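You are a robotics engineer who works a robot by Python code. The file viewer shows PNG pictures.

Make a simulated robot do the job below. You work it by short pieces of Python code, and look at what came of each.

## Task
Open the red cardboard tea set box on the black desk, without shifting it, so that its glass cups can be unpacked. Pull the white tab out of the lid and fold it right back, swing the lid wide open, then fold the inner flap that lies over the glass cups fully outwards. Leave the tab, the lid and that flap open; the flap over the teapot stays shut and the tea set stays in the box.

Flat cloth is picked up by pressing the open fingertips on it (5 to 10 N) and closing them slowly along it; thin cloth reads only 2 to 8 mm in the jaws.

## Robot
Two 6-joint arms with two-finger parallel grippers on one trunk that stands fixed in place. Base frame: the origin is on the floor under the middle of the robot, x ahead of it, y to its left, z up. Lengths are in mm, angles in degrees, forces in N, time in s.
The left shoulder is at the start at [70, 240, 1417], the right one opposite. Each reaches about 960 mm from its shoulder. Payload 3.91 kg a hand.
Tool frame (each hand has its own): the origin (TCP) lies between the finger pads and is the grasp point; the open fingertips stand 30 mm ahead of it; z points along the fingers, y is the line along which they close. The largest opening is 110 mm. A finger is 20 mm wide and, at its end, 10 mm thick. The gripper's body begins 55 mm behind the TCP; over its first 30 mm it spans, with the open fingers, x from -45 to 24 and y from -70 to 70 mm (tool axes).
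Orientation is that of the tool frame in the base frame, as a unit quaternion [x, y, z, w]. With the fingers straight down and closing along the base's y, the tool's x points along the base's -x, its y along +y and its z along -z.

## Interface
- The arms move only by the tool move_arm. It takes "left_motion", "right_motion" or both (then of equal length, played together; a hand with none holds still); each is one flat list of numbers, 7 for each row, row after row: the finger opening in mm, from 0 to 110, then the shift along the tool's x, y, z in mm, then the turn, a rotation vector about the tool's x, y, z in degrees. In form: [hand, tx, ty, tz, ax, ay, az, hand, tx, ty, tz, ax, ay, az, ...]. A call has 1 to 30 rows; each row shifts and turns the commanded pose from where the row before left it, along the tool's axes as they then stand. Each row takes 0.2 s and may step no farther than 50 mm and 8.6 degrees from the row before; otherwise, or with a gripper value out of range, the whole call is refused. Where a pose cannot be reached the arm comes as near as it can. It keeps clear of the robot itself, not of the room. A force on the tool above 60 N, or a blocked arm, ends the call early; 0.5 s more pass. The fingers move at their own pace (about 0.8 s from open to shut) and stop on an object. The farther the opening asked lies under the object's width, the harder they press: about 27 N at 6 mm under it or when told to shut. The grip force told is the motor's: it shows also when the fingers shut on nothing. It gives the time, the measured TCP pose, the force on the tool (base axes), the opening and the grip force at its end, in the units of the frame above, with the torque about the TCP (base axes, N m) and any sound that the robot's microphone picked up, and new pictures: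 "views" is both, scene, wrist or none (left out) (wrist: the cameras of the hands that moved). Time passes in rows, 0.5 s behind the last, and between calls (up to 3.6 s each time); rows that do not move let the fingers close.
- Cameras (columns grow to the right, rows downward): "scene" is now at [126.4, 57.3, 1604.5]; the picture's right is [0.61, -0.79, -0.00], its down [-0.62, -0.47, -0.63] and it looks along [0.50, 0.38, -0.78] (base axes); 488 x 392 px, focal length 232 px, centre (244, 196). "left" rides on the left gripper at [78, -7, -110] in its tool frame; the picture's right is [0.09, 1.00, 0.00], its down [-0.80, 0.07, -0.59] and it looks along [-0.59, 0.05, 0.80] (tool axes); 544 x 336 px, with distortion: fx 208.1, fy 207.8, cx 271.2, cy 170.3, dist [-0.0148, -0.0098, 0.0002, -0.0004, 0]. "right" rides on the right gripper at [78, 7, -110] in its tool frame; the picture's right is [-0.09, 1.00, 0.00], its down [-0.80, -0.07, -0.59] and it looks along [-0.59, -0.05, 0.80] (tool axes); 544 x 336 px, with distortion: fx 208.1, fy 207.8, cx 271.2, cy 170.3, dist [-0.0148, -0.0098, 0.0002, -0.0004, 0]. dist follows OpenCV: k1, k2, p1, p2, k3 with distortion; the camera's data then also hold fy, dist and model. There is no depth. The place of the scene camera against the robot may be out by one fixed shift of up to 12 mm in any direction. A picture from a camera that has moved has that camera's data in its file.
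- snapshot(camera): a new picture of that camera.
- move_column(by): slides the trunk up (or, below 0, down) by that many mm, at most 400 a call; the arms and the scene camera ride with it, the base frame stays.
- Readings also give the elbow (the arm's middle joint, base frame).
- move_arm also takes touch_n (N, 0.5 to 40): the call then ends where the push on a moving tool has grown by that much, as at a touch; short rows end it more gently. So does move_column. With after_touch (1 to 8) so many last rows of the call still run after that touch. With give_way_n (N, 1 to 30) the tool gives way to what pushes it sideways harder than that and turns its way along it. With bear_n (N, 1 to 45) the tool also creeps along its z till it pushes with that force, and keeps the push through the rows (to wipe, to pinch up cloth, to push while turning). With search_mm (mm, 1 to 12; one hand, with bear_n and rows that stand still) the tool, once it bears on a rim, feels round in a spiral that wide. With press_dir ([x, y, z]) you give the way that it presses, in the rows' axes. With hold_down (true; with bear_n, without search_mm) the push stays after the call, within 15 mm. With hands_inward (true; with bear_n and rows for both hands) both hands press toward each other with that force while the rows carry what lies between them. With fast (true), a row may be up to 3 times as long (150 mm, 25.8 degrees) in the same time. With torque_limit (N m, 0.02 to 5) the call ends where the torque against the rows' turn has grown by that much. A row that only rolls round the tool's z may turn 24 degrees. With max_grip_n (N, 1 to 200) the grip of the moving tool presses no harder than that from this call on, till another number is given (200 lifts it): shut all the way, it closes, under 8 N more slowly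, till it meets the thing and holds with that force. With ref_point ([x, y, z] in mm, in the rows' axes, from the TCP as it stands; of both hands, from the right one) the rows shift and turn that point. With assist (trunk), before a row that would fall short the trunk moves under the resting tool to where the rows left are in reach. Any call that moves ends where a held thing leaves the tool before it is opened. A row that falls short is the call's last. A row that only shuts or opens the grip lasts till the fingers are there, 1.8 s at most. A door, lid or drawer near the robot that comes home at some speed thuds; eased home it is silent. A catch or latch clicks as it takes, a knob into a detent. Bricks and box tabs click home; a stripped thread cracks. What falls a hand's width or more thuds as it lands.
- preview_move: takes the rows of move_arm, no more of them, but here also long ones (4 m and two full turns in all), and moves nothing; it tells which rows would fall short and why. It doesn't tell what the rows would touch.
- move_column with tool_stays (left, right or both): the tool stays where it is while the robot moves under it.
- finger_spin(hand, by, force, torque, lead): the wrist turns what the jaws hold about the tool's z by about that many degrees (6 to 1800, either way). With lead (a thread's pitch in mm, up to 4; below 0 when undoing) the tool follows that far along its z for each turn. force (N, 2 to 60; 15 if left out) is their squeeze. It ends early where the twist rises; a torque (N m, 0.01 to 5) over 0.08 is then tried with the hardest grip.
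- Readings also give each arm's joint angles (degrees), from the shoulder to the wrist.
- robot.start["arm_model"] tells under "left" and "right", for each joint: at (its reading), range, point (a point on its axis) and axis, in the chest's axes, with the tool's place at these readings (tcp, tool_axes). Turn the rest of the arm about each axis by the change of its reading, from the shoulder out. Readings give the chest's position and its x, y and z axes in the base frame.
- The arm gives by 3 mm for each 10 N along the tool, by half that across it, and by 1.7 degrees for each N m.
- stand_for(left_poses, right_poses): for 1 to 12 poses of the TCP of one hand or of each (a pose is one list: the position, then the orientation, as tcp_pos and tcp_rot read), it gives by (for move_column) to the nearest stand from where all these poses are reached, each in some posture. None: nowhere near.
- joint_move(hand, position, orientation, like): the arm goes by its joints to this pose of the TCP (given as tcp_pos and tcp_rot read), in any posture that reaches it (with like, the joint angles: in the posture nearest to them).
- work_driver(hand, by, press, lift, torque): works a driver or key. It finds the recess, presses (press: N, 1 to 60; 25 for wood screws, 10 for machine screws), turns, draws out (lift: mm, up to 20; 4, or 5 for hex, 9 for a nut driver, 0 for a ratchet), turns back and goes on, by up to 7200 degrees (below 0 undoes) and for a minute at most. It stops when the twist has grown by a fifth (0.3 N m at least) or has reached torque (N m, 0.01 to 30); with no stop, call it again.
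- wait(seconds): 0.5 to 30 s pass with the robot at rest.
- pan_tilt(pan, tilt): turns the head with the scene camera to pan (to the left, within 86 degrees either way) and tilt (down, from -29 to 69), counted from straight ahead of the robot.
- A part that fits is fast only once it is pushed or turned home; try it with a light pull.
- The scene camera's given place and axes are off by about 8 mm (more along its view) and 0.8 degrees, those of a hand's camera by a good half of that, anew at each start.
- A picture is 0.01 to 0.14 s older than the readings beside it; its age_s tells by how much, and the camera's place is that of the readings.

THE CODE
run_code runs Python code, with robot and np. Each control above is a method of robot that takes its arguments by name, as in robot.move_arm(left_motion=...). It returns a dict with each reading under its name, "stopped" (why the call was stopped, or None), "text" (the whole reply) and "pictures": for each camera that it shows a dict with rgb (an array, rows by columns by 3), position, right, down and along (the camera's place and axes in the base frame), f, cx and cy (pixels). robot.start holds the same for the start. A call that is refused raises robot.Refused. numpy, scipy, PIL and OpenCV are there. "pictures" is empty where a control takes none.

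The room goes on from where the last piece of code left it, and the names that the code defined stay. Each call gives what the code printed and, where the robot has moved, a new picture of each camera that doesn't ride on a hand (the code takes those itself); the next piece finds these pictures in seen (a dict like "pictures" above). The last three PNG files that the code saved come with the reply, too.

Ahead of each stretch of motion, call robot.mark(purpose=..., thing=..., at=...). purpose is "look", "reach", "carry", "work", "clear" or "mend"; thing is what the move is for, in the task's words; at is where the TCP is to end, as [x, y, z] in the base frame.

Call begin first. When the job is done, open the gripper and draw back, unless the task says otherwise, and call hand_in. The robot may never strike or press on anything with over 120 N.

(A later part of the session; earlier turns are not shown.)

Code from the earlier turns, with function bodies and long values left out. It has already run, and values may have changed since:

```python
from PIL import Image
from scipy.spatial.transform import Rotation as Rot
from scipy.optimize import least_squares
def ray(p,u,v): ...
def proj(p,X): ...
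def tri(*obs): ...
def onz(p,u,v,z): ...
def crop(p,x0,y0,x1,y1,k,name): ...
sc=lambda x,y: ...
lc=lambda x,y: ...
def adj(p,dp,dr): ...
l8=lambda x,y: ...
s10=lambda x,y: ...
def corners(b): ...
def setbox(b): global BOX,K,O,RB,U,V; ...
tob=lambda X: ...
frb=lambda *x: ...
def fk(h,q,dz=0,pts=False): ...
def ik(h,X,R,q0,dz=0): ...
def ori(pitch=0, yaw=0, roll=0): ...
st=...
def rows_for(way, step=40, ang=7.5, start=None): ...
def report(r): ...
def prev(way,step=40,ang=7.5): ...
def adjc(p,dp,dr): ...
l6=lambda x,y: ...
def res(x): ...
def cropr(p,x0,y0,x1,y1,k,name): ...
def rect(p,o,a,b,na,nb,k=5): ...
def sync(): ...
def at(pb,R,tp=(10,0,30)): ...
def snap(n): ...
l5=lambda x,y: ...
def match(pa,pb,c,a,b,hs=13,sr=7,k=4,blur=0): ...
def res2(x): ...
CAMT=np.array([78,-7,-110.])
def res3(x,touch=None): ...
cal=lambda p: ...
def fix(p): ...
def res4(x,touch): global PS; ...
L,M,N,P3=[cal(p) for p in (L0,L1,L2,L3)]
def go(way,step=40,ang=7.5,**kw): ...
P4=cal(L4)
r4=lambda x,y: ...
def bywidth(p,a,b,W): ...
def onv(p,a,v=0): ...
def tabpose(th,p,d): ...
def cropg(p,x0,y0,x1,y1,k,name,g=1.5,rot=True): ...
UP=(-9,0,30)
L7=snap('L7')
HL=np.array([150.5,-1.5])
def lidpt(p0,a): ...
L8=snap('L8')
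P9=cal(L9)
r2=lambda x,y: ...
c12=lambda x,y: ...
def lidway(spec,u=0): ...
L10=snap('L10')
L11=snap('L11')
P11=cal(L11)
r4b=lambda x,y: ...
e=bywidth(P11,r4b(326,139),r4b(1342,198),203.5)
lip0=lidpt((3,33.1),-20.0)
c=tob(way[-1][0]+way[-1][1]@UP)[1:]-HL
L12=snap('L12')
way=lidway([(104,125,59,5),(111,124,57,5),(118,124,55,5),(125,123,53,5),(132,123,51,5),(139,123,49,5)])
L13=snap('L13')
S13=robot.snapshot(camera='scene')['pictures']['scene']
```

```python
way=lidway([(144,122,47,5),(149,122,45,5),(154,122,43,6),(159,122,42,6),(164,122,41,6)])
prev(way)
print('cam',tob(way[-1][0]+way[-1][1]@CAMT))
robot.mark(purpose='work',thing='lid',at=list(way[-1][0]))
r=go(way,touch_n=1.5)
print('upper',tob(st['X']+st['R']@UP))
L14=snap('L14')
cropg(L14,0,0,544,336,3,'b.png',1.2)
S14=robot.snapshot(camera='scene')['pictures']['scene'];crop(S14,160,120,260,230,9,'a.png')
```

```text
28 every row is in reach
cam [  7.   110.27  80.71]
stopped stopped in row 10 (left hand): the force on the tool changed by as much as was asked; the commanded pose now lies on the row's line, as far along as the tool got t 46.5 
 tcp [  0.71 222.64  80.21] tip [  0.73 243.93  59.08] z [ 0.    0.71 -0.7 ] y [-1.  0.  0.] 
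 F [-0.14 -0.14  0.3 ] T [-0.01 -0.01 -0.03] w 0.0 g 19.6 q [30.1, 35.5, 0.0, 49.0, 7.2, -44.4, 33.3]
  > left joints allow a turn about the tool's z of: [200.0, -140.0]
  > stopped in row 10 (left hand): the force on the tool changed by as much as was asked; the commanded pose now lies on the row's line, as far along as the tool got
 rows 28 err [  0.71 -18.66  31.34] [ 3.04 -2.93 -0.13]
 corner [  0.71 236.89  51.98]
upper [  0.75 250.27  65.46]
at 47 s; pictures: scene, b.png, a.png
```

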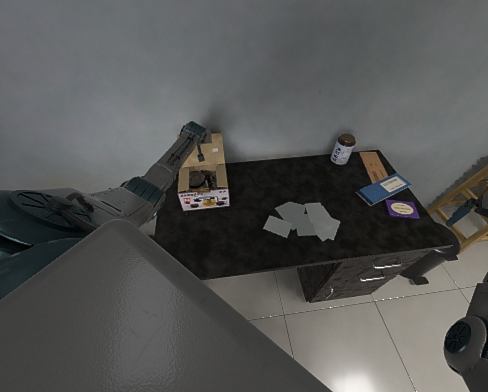

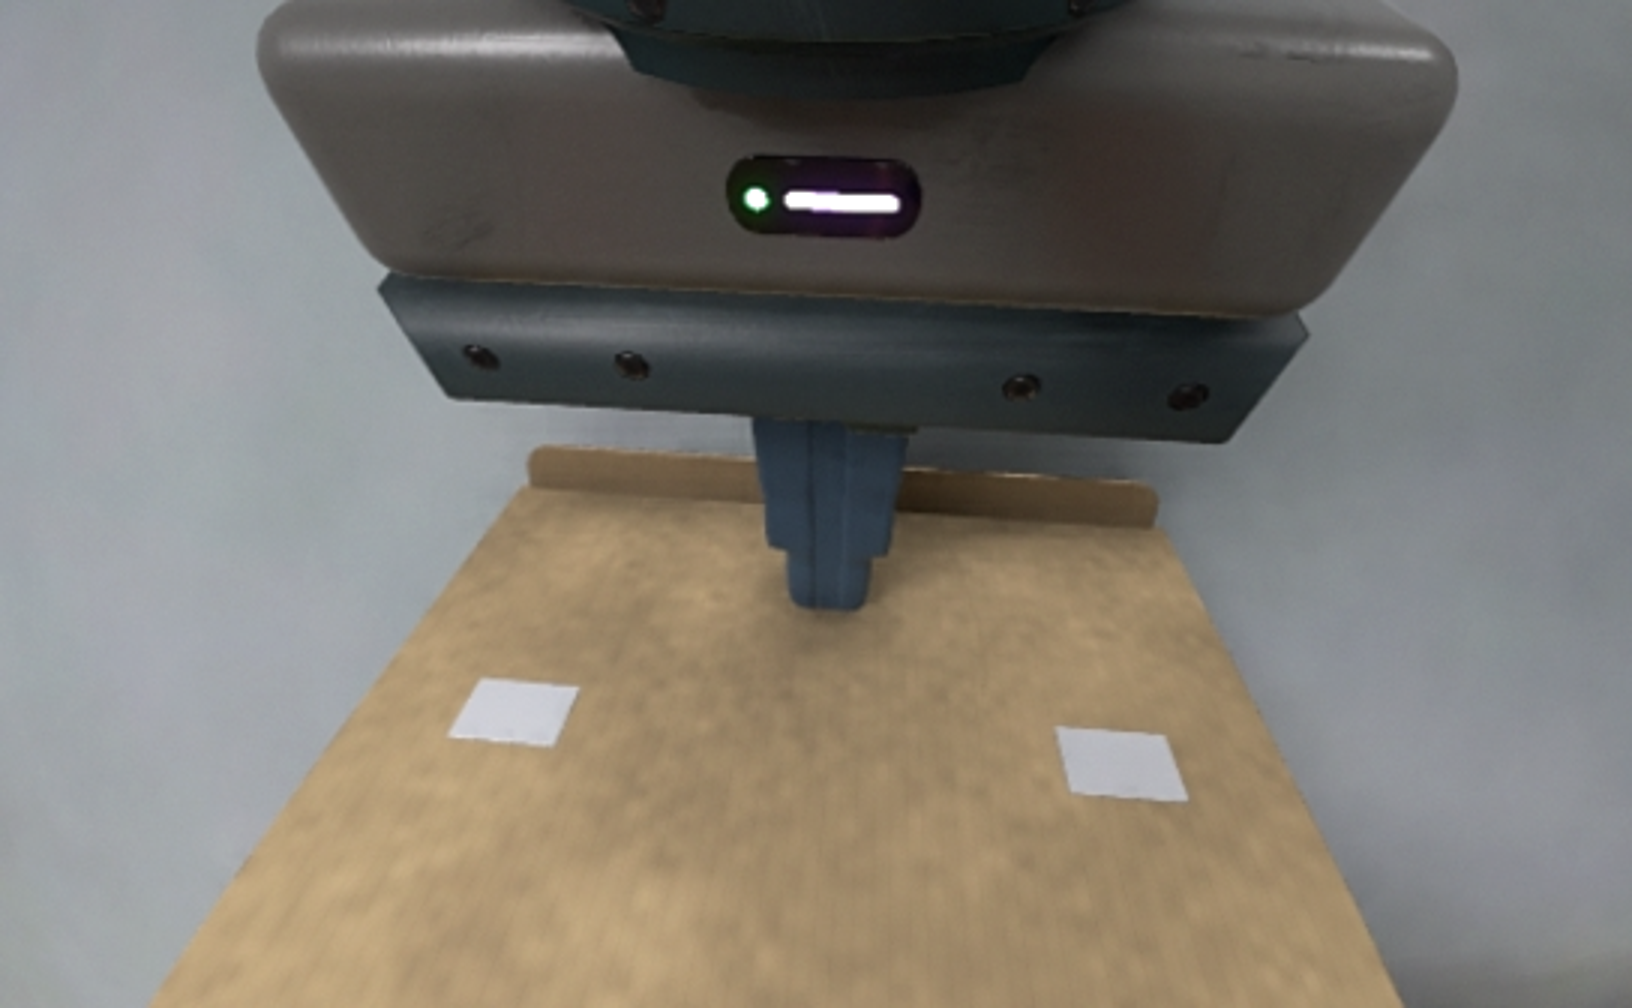

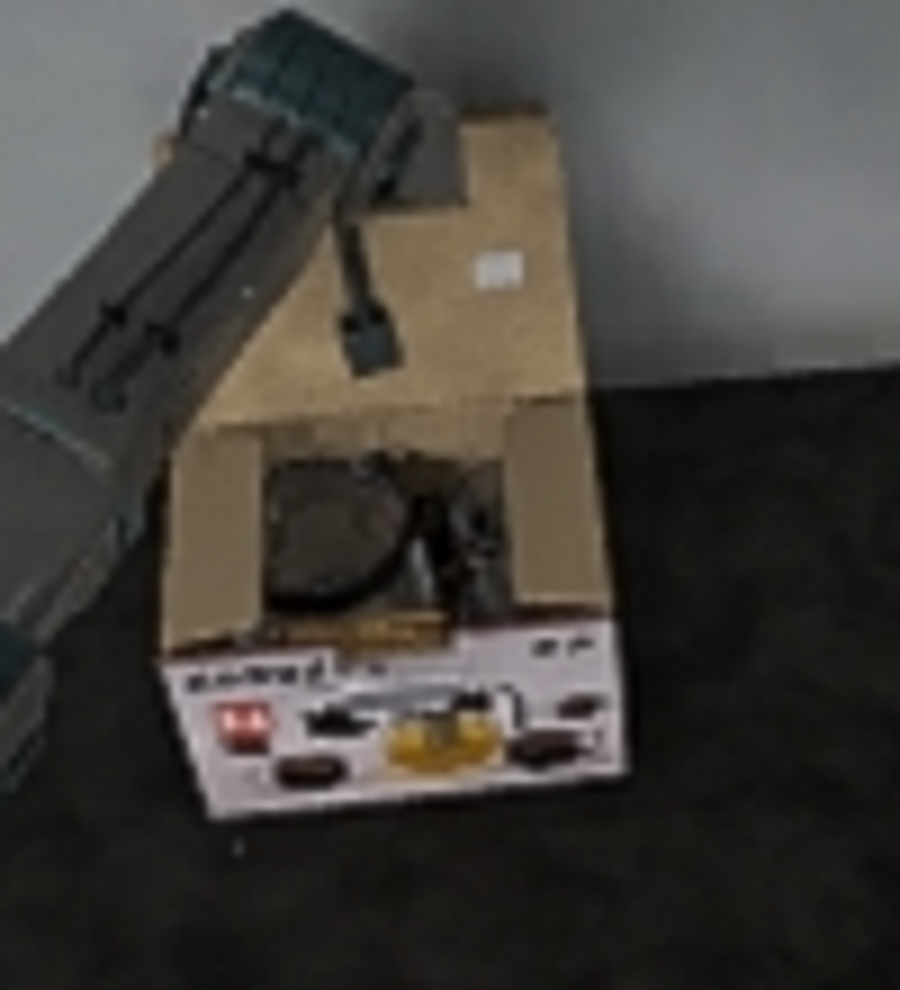

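```python
def ori2(t,p=0):
    # t>0: fingers lean toward +U
    return RB@Rot.from_euler('y',-t,degrees=True).as_matrix()@RB.T@ori(p)
print(RB.T@ori2(35,10))
q=st['q']
for pb,t,p in [((40,75,40),30,5),((60,75,-10),35,5),((101,75,35),30,5),((138,75,-3),0,5),((125,75,-30),-20,5),((60,40,-10),35,5),((138,40,-3),0,5)]:
    R=ori2(t,p);q,e=ik('left',at(pb,R,(0,0,30)),R,q);print(pb,t,q,round(e,1))
Ra=ori2(5,38);Rb=ori2(25,5)
way=[(at((5,205,85),Ra,(0,0,30)),Ra,0,2),(at((38,78,32),Rb,(0,0,30)),Rb,0,7)]
prev(way)
robot.mark(purpose='reach',thing='inner flap over the glass cups',at=list(way[-1][0]))
r=go(way)
L15=snap('L15')
cropg(L15,70,0,470,230,4,'b.png',1.6)
S15=robot.snapshot(camera='scene')['pictures']['scene'];crop(S15,160,120,260,230,9,'a.png')
```

```text
[[ 0.1  -0.82  0.56]
 [-0.98  0.    0.17]
 [-0.14 -0.57 -0.81]]
(40, 75, 40) 30 [ 17.43  43.73   0.    62.06  67.15 -69.59  22.19] 0.0
(60, 75, -10) 35 [ 20.1   39.13   0.    51.69  70.69 -64.12  12.49] 0.0
(101, 75, 35) 30 [ 23.27  37.35   0.    59.74  59.08 -70.75  24.1 ] 0.0
(138, 75, -3) 0 [ 37.94  23.22   0.    45.92  15.68 -82.06  29.53] 0.0
(125, 75, -30) -20 [ 50.25  17.13   0.    19.88  -9.02 -77.72  32.85] 0.0
(60, 40, -10) 35 [ 12.71  40.13   0.    61.96  71.36 -62.39  18.58] 0.0
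(138, 40, -3) 0 [ 31.52  22.8    0.    57.08  16.56 -86.5   33.15] 0.0
9 every row is in reach
stopped None t 49.0 
 tcp [24.87 77.3  60.51] tip [37.57 80.   33.46] z [ 0.42  0.09 -0.9 ] y [-0.91 -0.   -0.43] 
 F [-0.07 -0.21 -0.6 ] T [-0.01 -0.02 -0.02] w 0.0 g 20.1 q [18.5, 42.7, 0.0, 62.6, 60.7, -71.9, 24.5]
  > left joints allow a turn about the tool's z of: [190.0, -140.0]
 rows 9 err [-0.5   1.92  1.42] [-0.04 -0.18  0.18]
 corner [37.97 70.04 32.66]
at 49 s; pictures: scene, b.png, a.png
```

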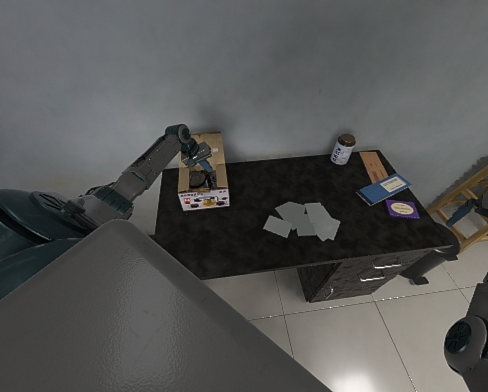

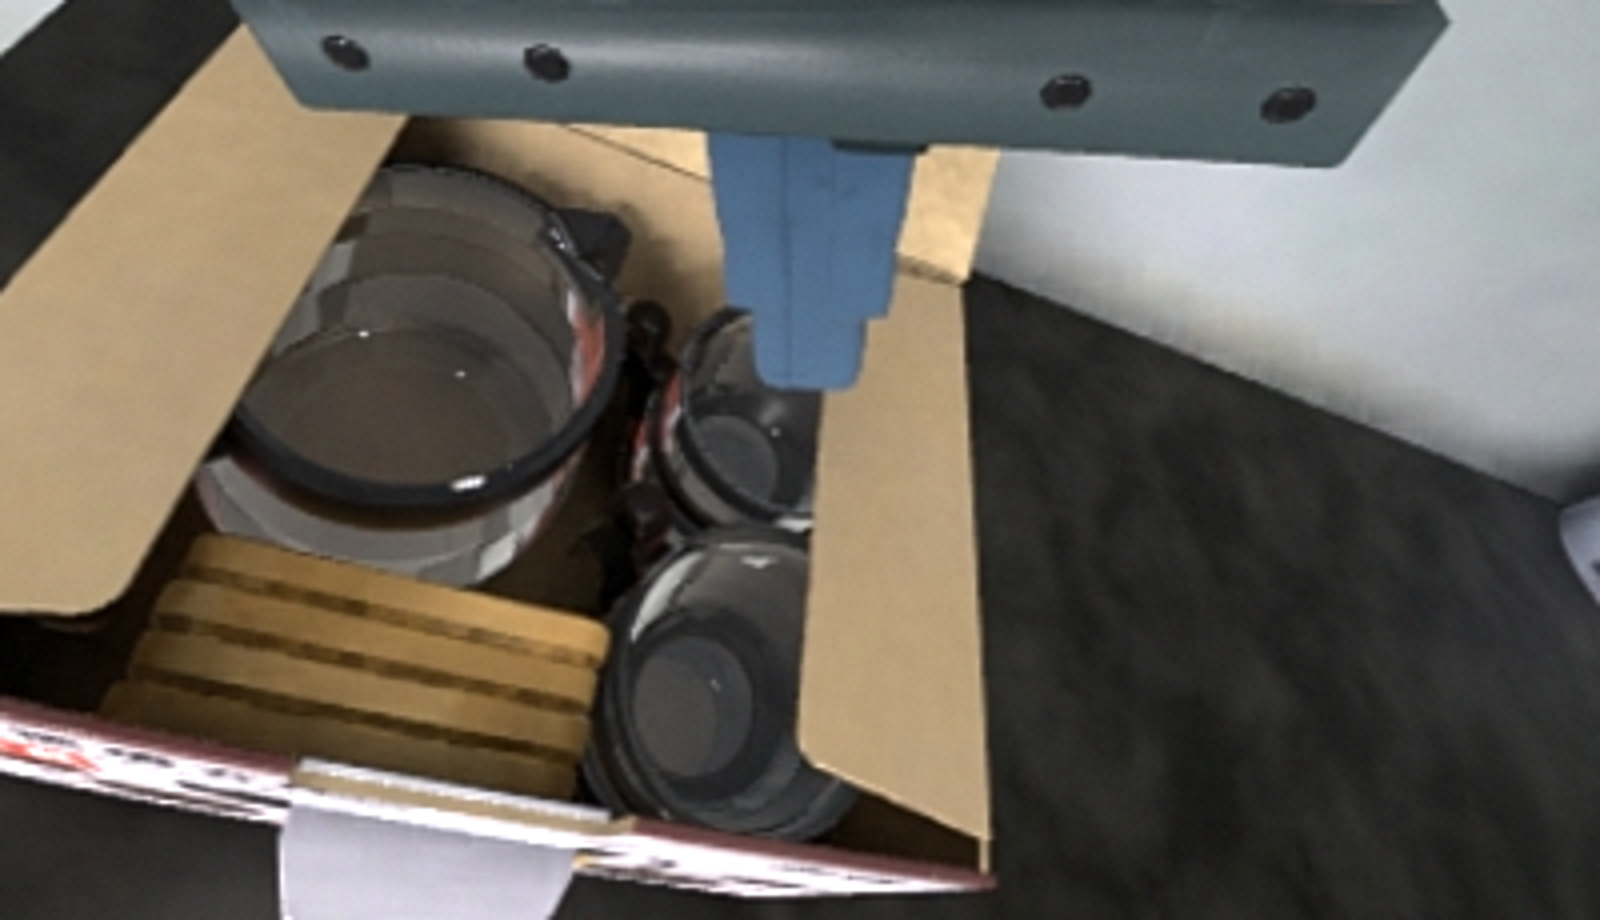

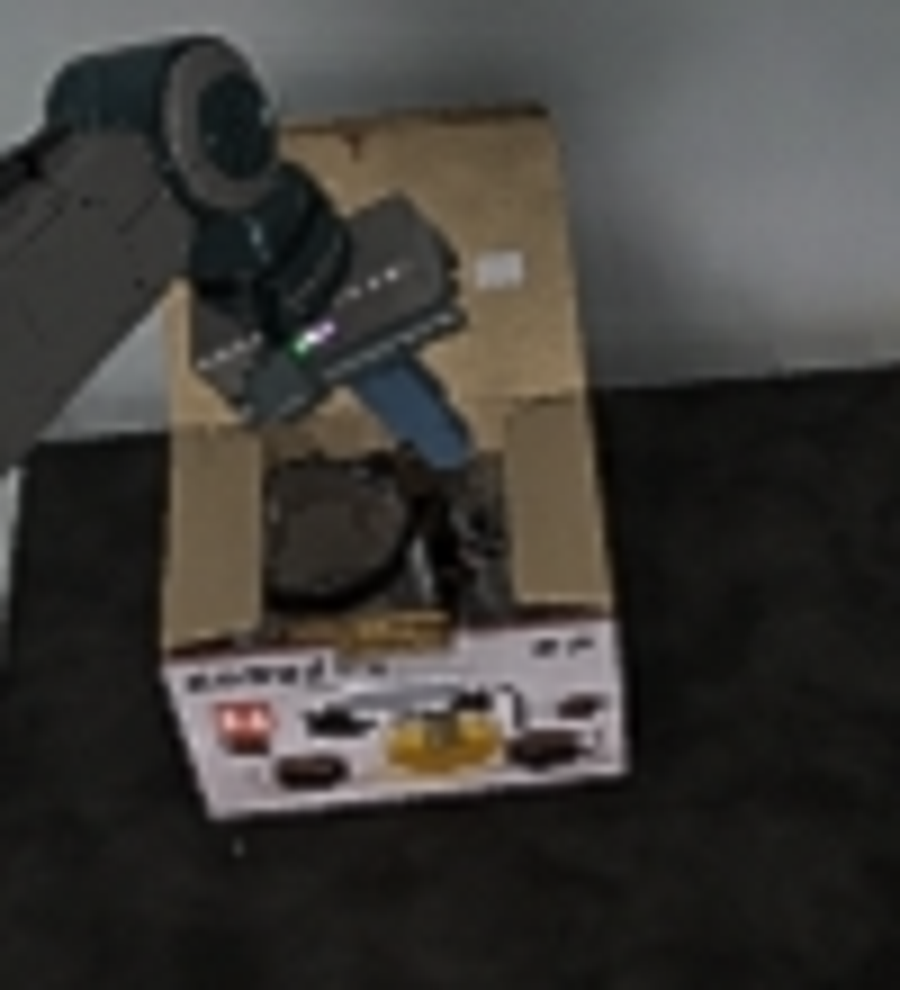

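```python
P15=cal(L15);print('cam',tob(P15['position']))
for z in (-2,-4): print('flap',z,[tob(onz(P15,*r4b(*a),O[2]+z)) for a in [(824,392),(812,540),(799,735),(815,767),(989,840),(963,287),(997,880),(636,820),(300,762)]])
for n,o in [('front hinge',[(P15,*r4b(989,840)),(P11,*r4b(1518,787))]),('front free',[(P15,*r4b(812,764)),(P11,*r4b(1180,754)),(P9,*r4(985,563))]),('wallR',[(P15,*r4b(997,882)),(P11,*r4b(1566,801))]),('spout',[(P15,*r4b(622,220)),(P11,*r4b(800,669)),(P9,*r4(730,480))])]:
    X,e=tri(*o);print(n,tob(X),np.array(e))
def fitc(obs,x0):
    def r(x): return [np.hypot(*(tob(onz(p,*uv,O[2]+x[2]))[:2]-x[:2]))-x[3] for p,uv in obs]
    f=least_squares(r,x0);return f.x,f.fun
far=[(P15,r4b(*a)) for a in [(745,308),(712,320),(685,360),(678,420),(695,475),(735,515),(785,530)]]+[(P11,r4b(*a)) for a in [(902,768),(930,748),(990,742)]]+[(P9,r4(*a)) for a in [(804,552),(835,535),(900,528)]]
print('far cup',fitc(far,[60,110,-35,32]))
near=[(P15,r4b(*a)) for a in [(800,535),(750,526),(700,538),(650,580),(615,650),(606,720),(630,790),(760,838),(830,822)]]
for z in(-15,-25,-35,-45):
    pts=np.array([tob(onz(p,*uv,O[2]+z))[:2] for p,uv in near]);f_=least_squares(lambda x:np.hypot(*(pts-x[:2]).T)-x[2],[60,40,30]);print(z,f_.x)
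pot=[(P15,r4b(*a)) for a in [(390,164),(470,170),(622,330),(610,400),(540,480),(430,506),(320,486),(240,425)]]+[(P11,r4b(*a)) for a in [(425,697),(500,665),(600,657),(825,715),(760,755),(650,768)]]
print('pot',fitc(pot,[-30,90,-10,45]))
# fingertip outline in the tool frame (front face x=+9)
def ontool(p,uv,x=9):
    o,d=ray(p,*uv);o=p['R'].T@(o-p['X']);d=p['R'].T@d;return o+d*(x-o[0])/d[0]
print([ontool(P15,r4b(*a)) for a in [(768,387),(757,372),(752,308),(729,304),(790,388),(820,389)]],[ontool(P15,r4b(*a),9) for a in [(848,388),(859,372),(866,319),(888,316)]])
cropg(L15,235,120,305,205,12,'a.png',1.5)
```

```text
cam [-14.79 -15.74 162.58]
flap -2 [array([59.11, 95.07, -2.  ]), array([58.98, 57.21, -2.  ]), array([59.44, 19.21, -2.  ]), array([63.23, 14.47, -2.  ]), array([101.74,   7.72,  -2.  ]), array([102.74, 147.18,  -2.  ]), array([103.15,   1.45,  -2.  ]), array([30.73,  1.62, -2.  ]), array([-23.  ,   1.24,  -2.  ])]
flap -4 [array([60.01, 96.41, -4.  ]), array([59.87, 58.09, -4.  ]), array([60.34, 19.63, -4.  ]), array([64.18, 14.83, -4.  ]), array([103.16,   8.  ,  -4.  ]), array([104.17, 149.16,  -4.  ]), array([104.58,   1.66,  -4.  ]), array([31.28,  1.83, -4.  ]), array([-23.1 ,   1.45,  -4.  ])]
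front hinge [101.45   7.63  -1.51] [0.05 0.05]
front free [60.7  15.17 -2.43] [1.92 1.52 1.07]
wallR [102.69   1.02  -1.26] [0.08 0.08]
spout [  1.43 141.45 -20.6 ] [0.87 1.21 1.52]
far cup (array([ 64.43, 106.2 , -33.8 ,  35.64]), array([ 0.4 ,  0.75, -0.67, -0.29,  1.2 ,  0.82, -1.39,  0.61,  0.99,  1.7 ,  0.3 , -4.  , -0.41]))
-15 [54.06 31.81 30.75]
-25 [57.93 34.49 32.49]
-35 [61.81 37.17 34.22]
-45 [65.69 39.84 35.95]
pot (array([-35.23,  93.45, -20.09,  45.96]), array([-0.19,  0.25, -0.12,  0.62,  1.77,  0.15, -0.66, -1.5 ,  0.59, -0.22,  0.67, -1.8 , -1.16,  1.61]))
[array([ 9.  ,  5.97, 31.24]), array([ 9.  ,  7.86, 25.27]), array([9.  , 7.63, 2.25]), array([ 9.  , 11.5 ,  1.49]), array([ 9.  ,  1.62, 30.96]), array([ 9.  , -4.27, 30.42])] [array([ 9.  , -9.68, 29.1 ]), array([  9.  , -11.45,  22.24]), array([  9.  , -11.64,   3.24]), array([  9.  , -15.22,   1.8 ])]
at 49 s; pictures: a.png
```

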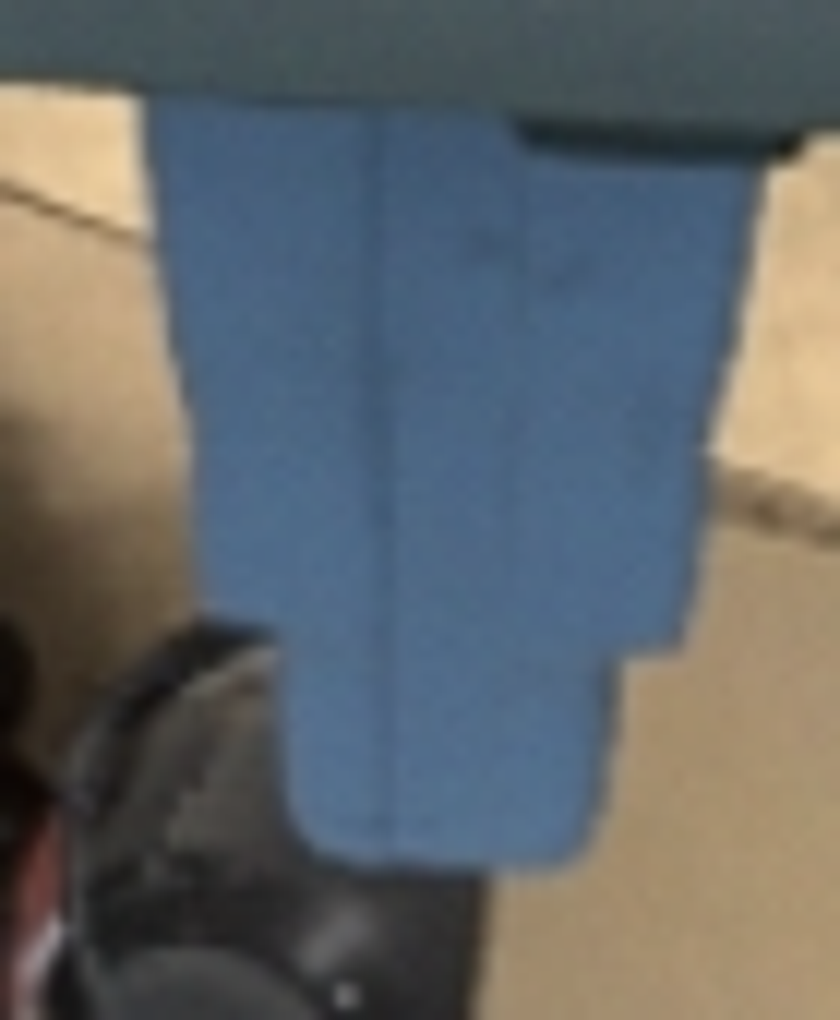

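```python
RC=(0,-9.7,30);HF=np.array([101.5,-3.]);E0=np.array([58,-3.]);VF=45
def an(t): t=np.radians(t);return np.array([np.sin(t),-np.cos(t)]),np.array([np.cos(t),np.sin(t)])
def fp(C,t,n): R=ori2(t,3);return (at((C[0],VF,C[1]),R,RC),R,0,n)
a_,n_=an(30)
robot.mark(purpose='reach',thing='inner flap over the glass cups',at=list(fp(E0+18*a_-2.5*n_,30,1)[0]))
way=[fp(E0-9*a_-4.5*n_,30,3),fp(E0+18*a_-2.5*n_,30,7)]
print('body',[tob(way[-1][0]+way[-1][1]@np.array(p)) for p in [(24,70,-55),(-45,70,-55)]])
r=go(way,touch_n=2)
print('RC',tob(st['X']+st['R']@RC))
L16=snap('L16')
cropg(L16,70,0,470,230,4,'b.png',1.4)
S16=robot.snapshot(camera='scene')['pictures']['scene'];crop(S16,160,120,260,230,9,'a.png')
```

```text
body [array([-46.  ,  16.58,  12.74]), array([-47.81,  85.49,  15.86])]
stopped None t 52.9 
 tcp [42.41 43.29  0.61] tip [ 57.26  44.77 -25.42] z [ 0.49  0.05 -0.87] y [-0.87  0.   -0.5 ] 
 F [-1.42 -0.42 -0.1 ] T [-0.02 -0.02  0.01] w 0.0 g 20.3 q [15.6, 38.6, 0.0, 59.2, 64.9, -66.6, 19.0]
  > left joints allow a turn about the tool's z of: [190.0, -150.0]
 rows 10 err [ 0.96 -0.14 -0.65] [ 0.21  0.23 -0.33]
 corner [ 57.46  34.78 -25.87]
RC [ 65.69  44.72 -20.61]
at 53 s; pictures: scene, b.png, a.png
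```

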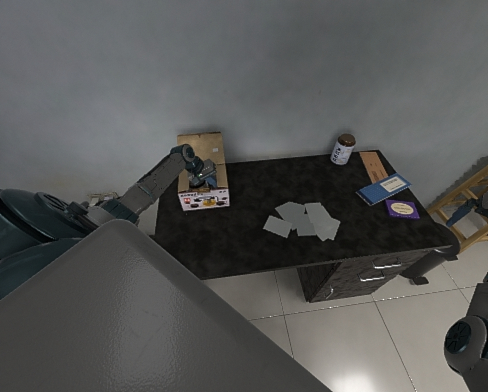

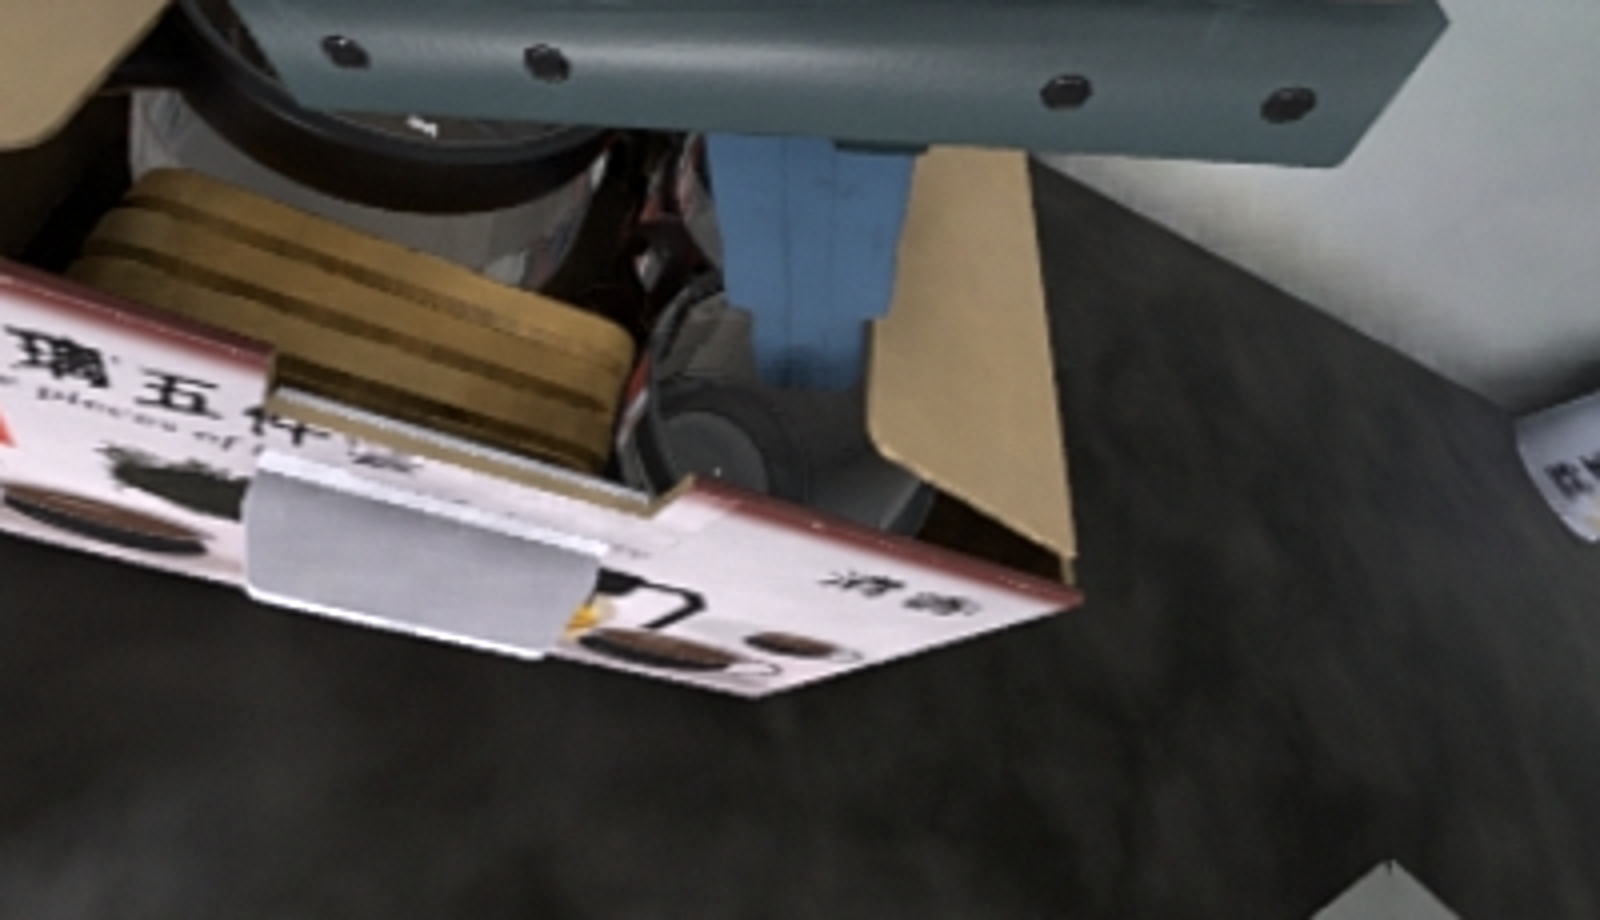

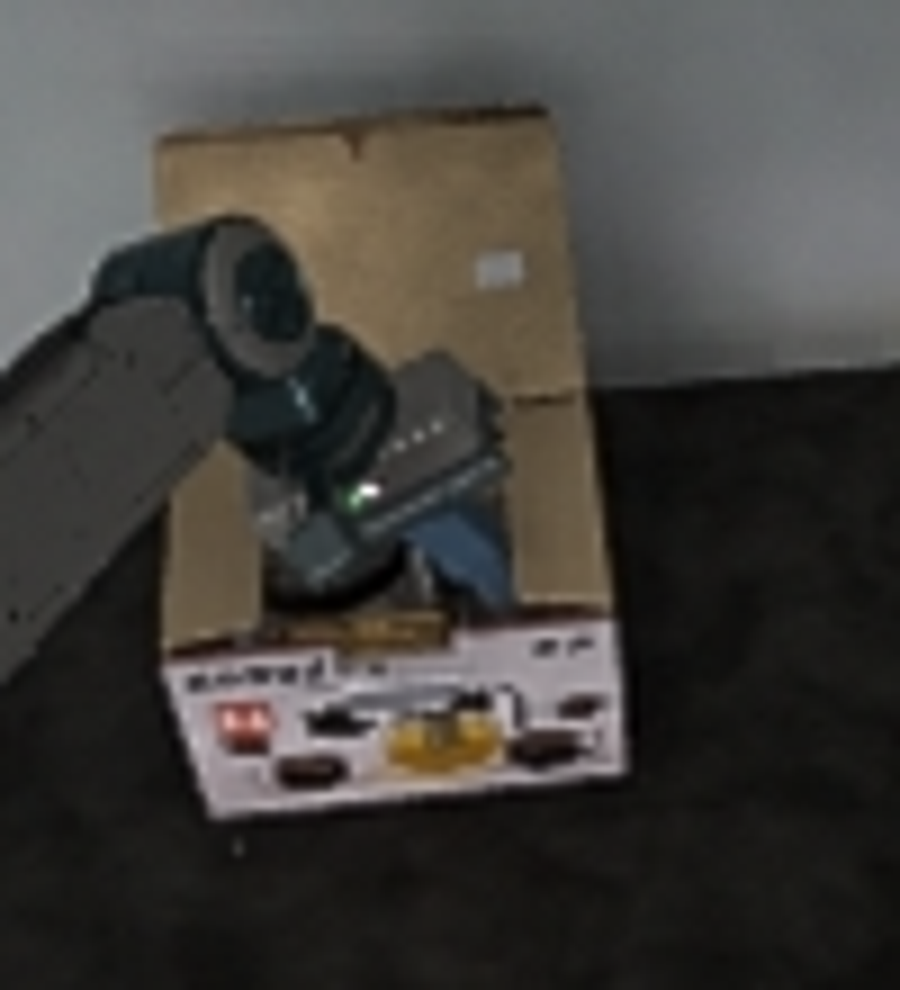

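```python
pol=lambda th,r_:HF+r_*np.array([-np.cos(np.radians(th)),np.sin(np.radians(th))])
way=[fp(pol(th,43.5)+s_*a_,30,2) for th,s_ in [(4,14.5),(14,14),(24,13.5),(36,13),(48,12),(60,11)]]
way+=[fp(pol(th,33),t,2) for th,t in [(72,29),(84,27),(96,24),(106,21)]]
print([tob(w[0]+w[1]@RC)[[0,2]] for w in way])
robot.mark(purpose='work',thing='inner flap over the glass cups',at=list(way[-1][0]))
r=go(way,touch_n=2.8)
print('RC',tob(st['X']+st['R']@RC))
L17=snap('L17')
cropg(L17,70,0,470,230,4,'b.png',1.4)
S17=robot.snapshot(camera='scene')['pictures']['scene'];crop(S17,160,120,260,230,9,'a.png')
```

```text
[array([ 65.36, -12.52]), array([66.29, -4.6 ]), array([68.51,  3.  ]), array([72.81, 11.31]), array([78.39, 18.93]), array([85.25, 25.15]), array([91.3 , 28.38]), array([98.05, 29.82]), array([104.95,  29.82]), array([110.6 ,  28.72])]
stopped None t 57.4 
 tcp [89.99 42.04 53.91] tip [100.84  43.65  25.98] z [ 0.36  0.05 -0.93] y [-0.93 -0.   -0.36] 
 F [ 1.06 -0.5   0.9 ] T [-0.01  0.01 -0.01] w 0.0 g 19.8 q [20.9, 35.5, 0.0, 67.1, 49.4, -77.9, 31.4]
  > left joints allow a turn about the tool's z of: [200.0, -140.0]
 rows 20 err [-0.81 -1.39  0.69] [-0.15 -0.17  0.19]
 corner [101.06  33.67  25.49]
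RC [109.88  43.68  29.5 ]
at 57 s; pictures: scene, b.png, a.png
```

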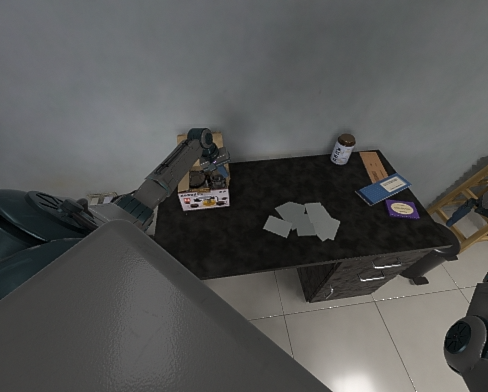

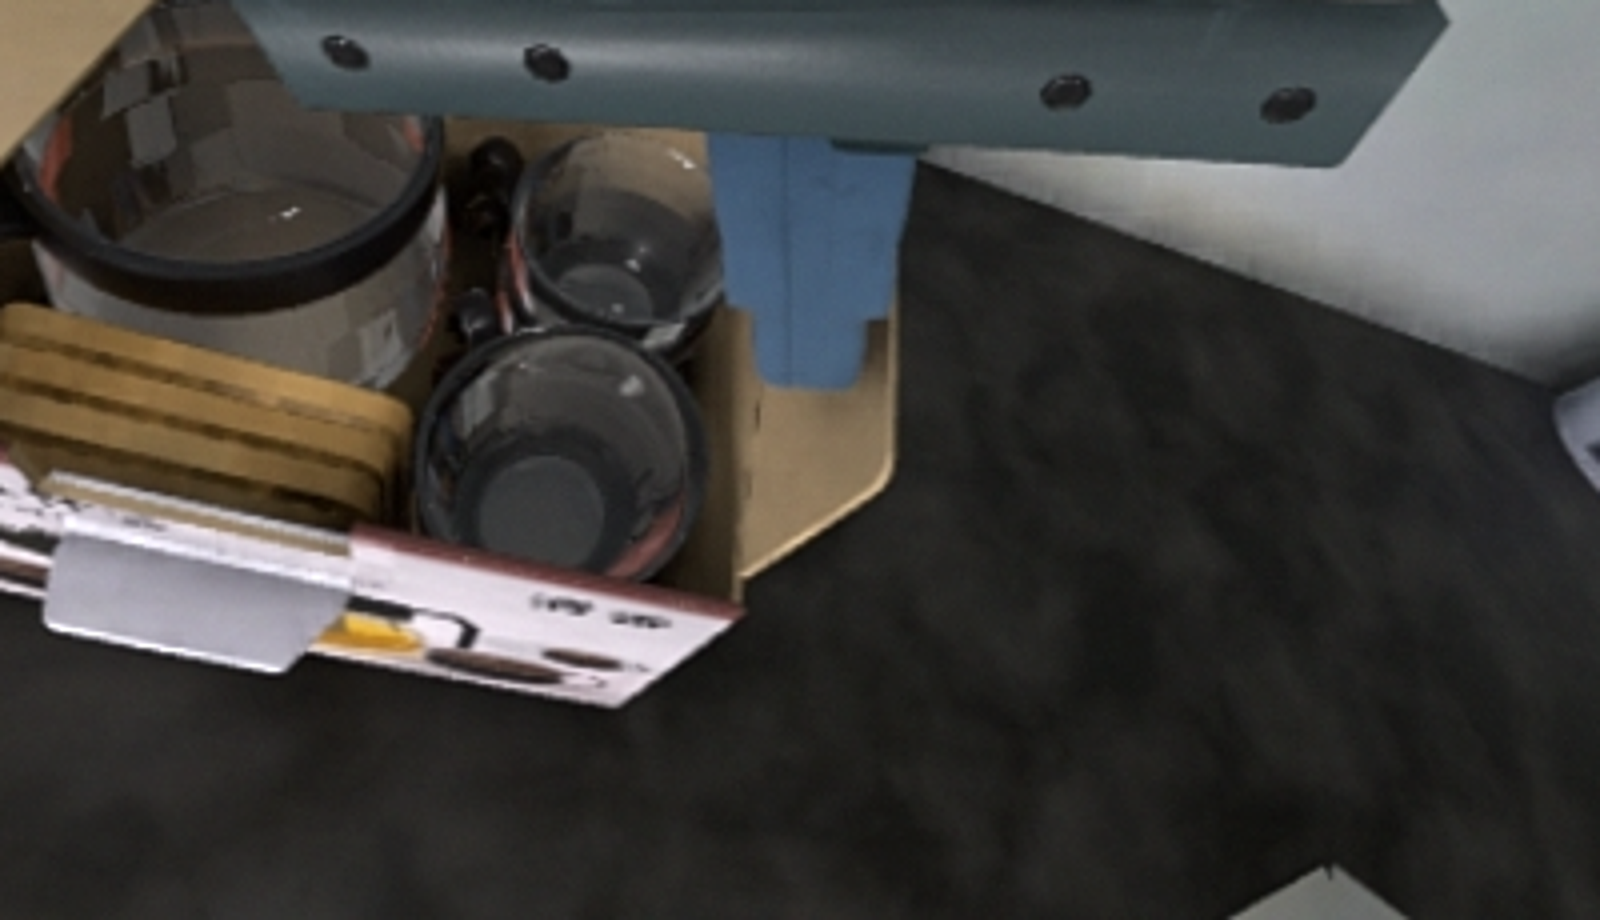

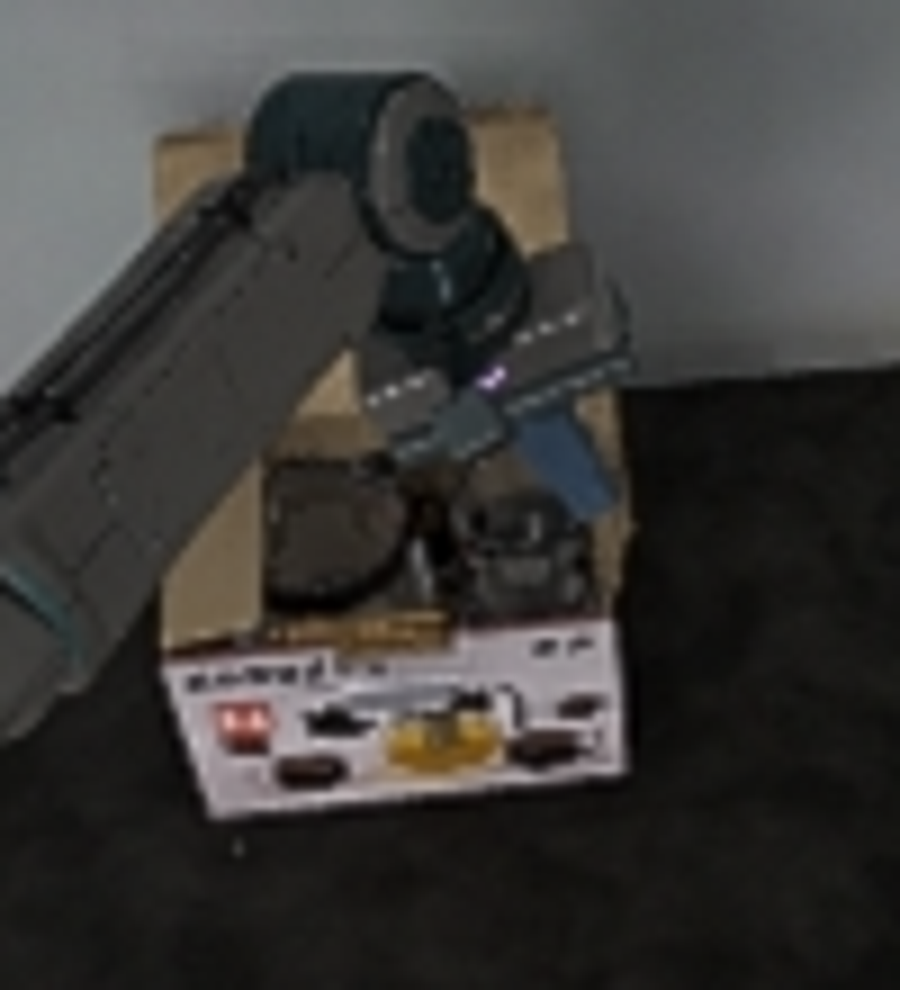

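```python
way=[fp(pol(th,r_),t,4) for th,r_,t in [(118,34,18),(130,35,15),(142,36,12),(154,37,9),(166,38,6),(177,39,3),(187,40,1)]]
prev(way)
robot.mark(purpose='work',thing='inner flap over the glass cups',at=list(way[-1][0]))
r=go(way,touch_n=2.0)
print('RC',tob(st['X']+st['R']@RC))
L18=snap('L18')
cropg(L18,70,0,470,230,4,'b.png',1.4)
S18=robot.snapshot(camera='scene')['pictures']['scene'];crop(S18,160,120,260,230,9,'a.png')
```

```text
28 every row is in reach
stopped stopped in row 17 (left hand): the force on the tool changed by as much as was asked; the commanded pose now lies on the row's line, as far along as the tool got t 61.3 
 tcp [118.93  44.4   43.61] tip [123.98  45.79  14.07] z [ 0.17  0.05 -0.98] y [-0.99  0.   -0.17] 
 F [-1.97  1.56  0.6 ] T [0.01 0.03 0.01] w 0.0 g 19.4 q [27.6, 28.7, 0.0, 62.4, 31.9, -85.2, 32.2]
  > left joints allow a turn about the tool's z of: [200.0, -140.0]
  > stopped in row 17 (left hand): the force on the tool changed by as much as was asked; the commanded pose now lies on the row's line, as far along as the tool got
 rows 28 err [-12.06   0.97  21.7 ] [-6.34 -5.95 -0.24]
 corner [124.02  35.8   13.6 ]
RC [133.54  45.76  15.7 ]
at 61 s; pictures: scene, b.png, a.png
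```

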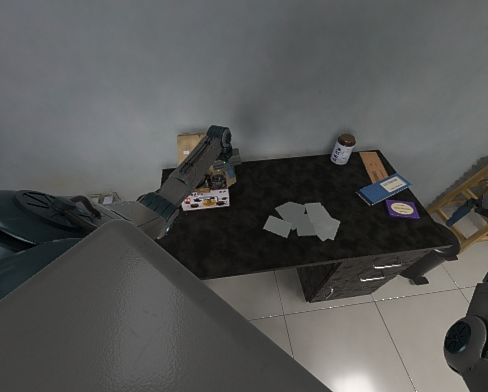

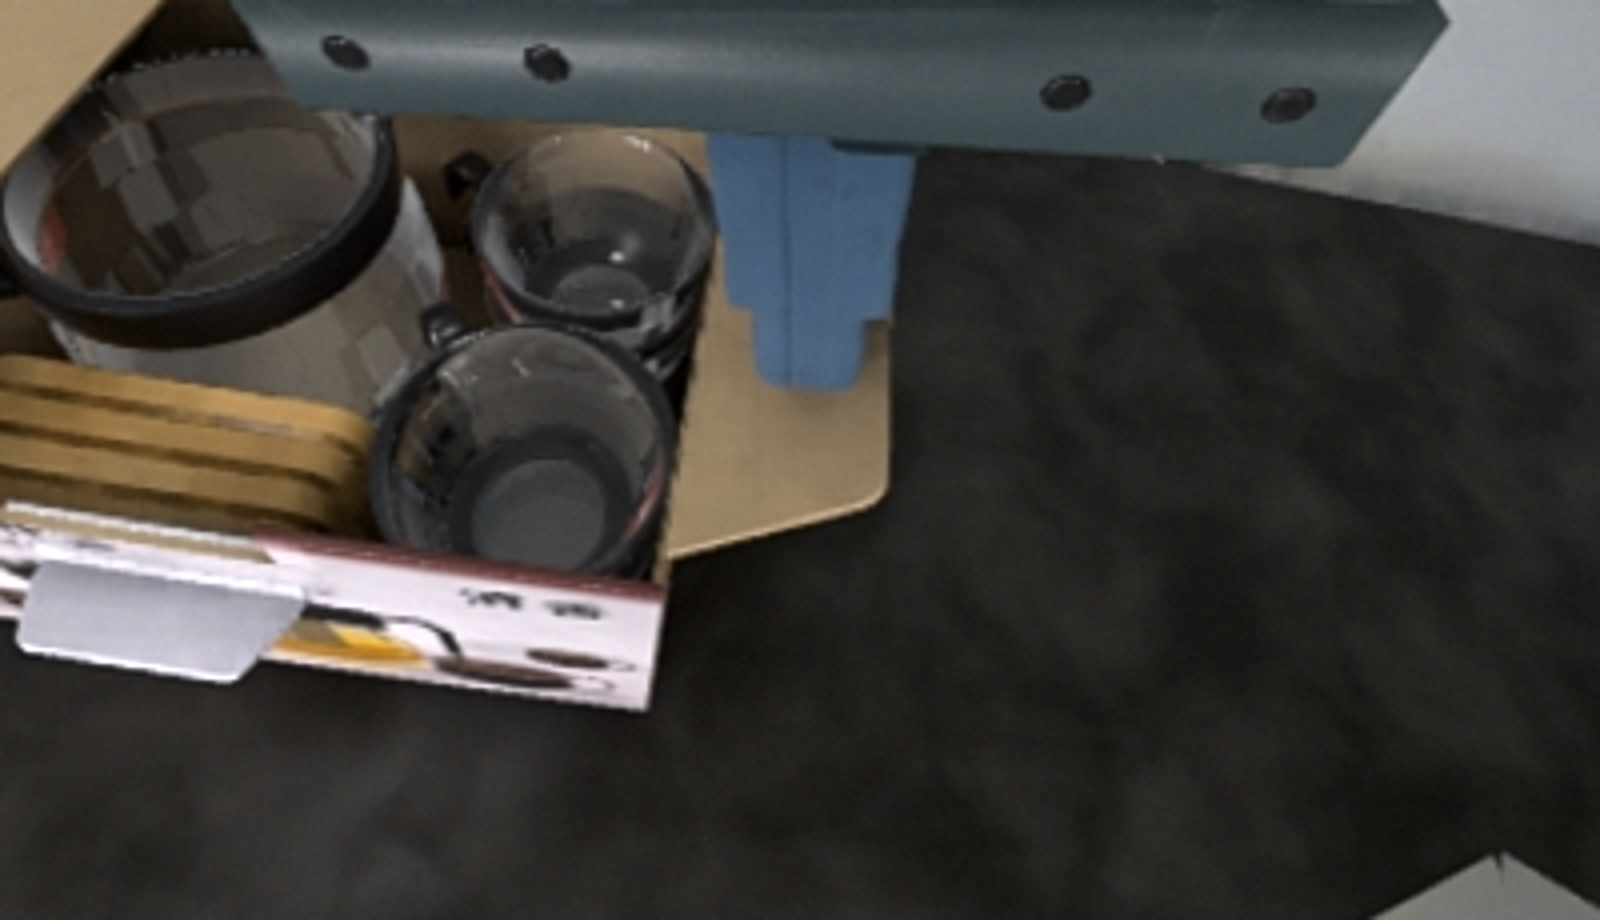

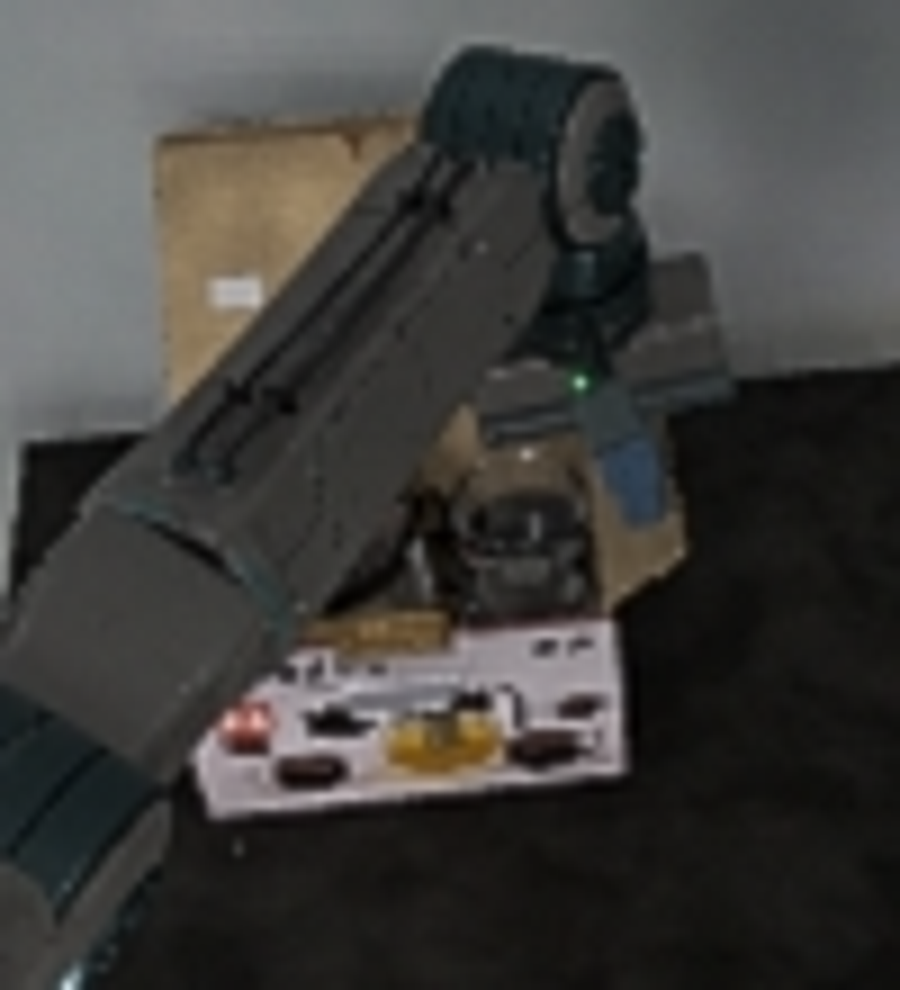

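```python
P7,P8,P10,P16,P17,P18=[cal(p) for p in (L7,L8,L10,L16,L17,L18)]
def tile(p,c,hw=48,hh=28,k=8,g=1.2):
    u,v=np.round(proj(p,frb(c))).astype(int);x0,y0=u-hw,v-hh
    im=Image.fromarray(np.clip(p['rgb']*g,0,255).astype(np.uint8)).crop((x0,y0,x0+2*hw,y0+2*hh)).resize((2*hw*k,2*hh*k),Image.BICUBIC).rotate(180)
    return np.array(im),(lambda x,y:(x0+2*hw-x/k-.5,y0+2*hh-y/k-.5))
T={n:tile(p,c) for n,p,c in [(7,P7,(2,-8,-26)),(9,P9,(2,-8,-26)),(15,P15,(2,-8,-26)),(16,P16,(2,-8,-26)),(17,P17,(2,-8,-26)),(18,P18,(2,-8,-26)),(0,L,(2,-3,0)),(1,M,(2,-3,0)),(3,P3,(2,-3,0)),(4,P4,(2,-10,-5))]}
Image.fromarray(np.vstack([np.hstack([T[a][0],T[b][0]]) for a,b in [(7,9),(15,16),(17,18)]])).save('a.png')
Image.fromarray(np.vstack([np.hstack([T[a][0],T[b][0]]) for a,b in [(0,1),(3,4)]])).save('b.png')
```

```text
at 61 s; pictures: a.png, b.png
```

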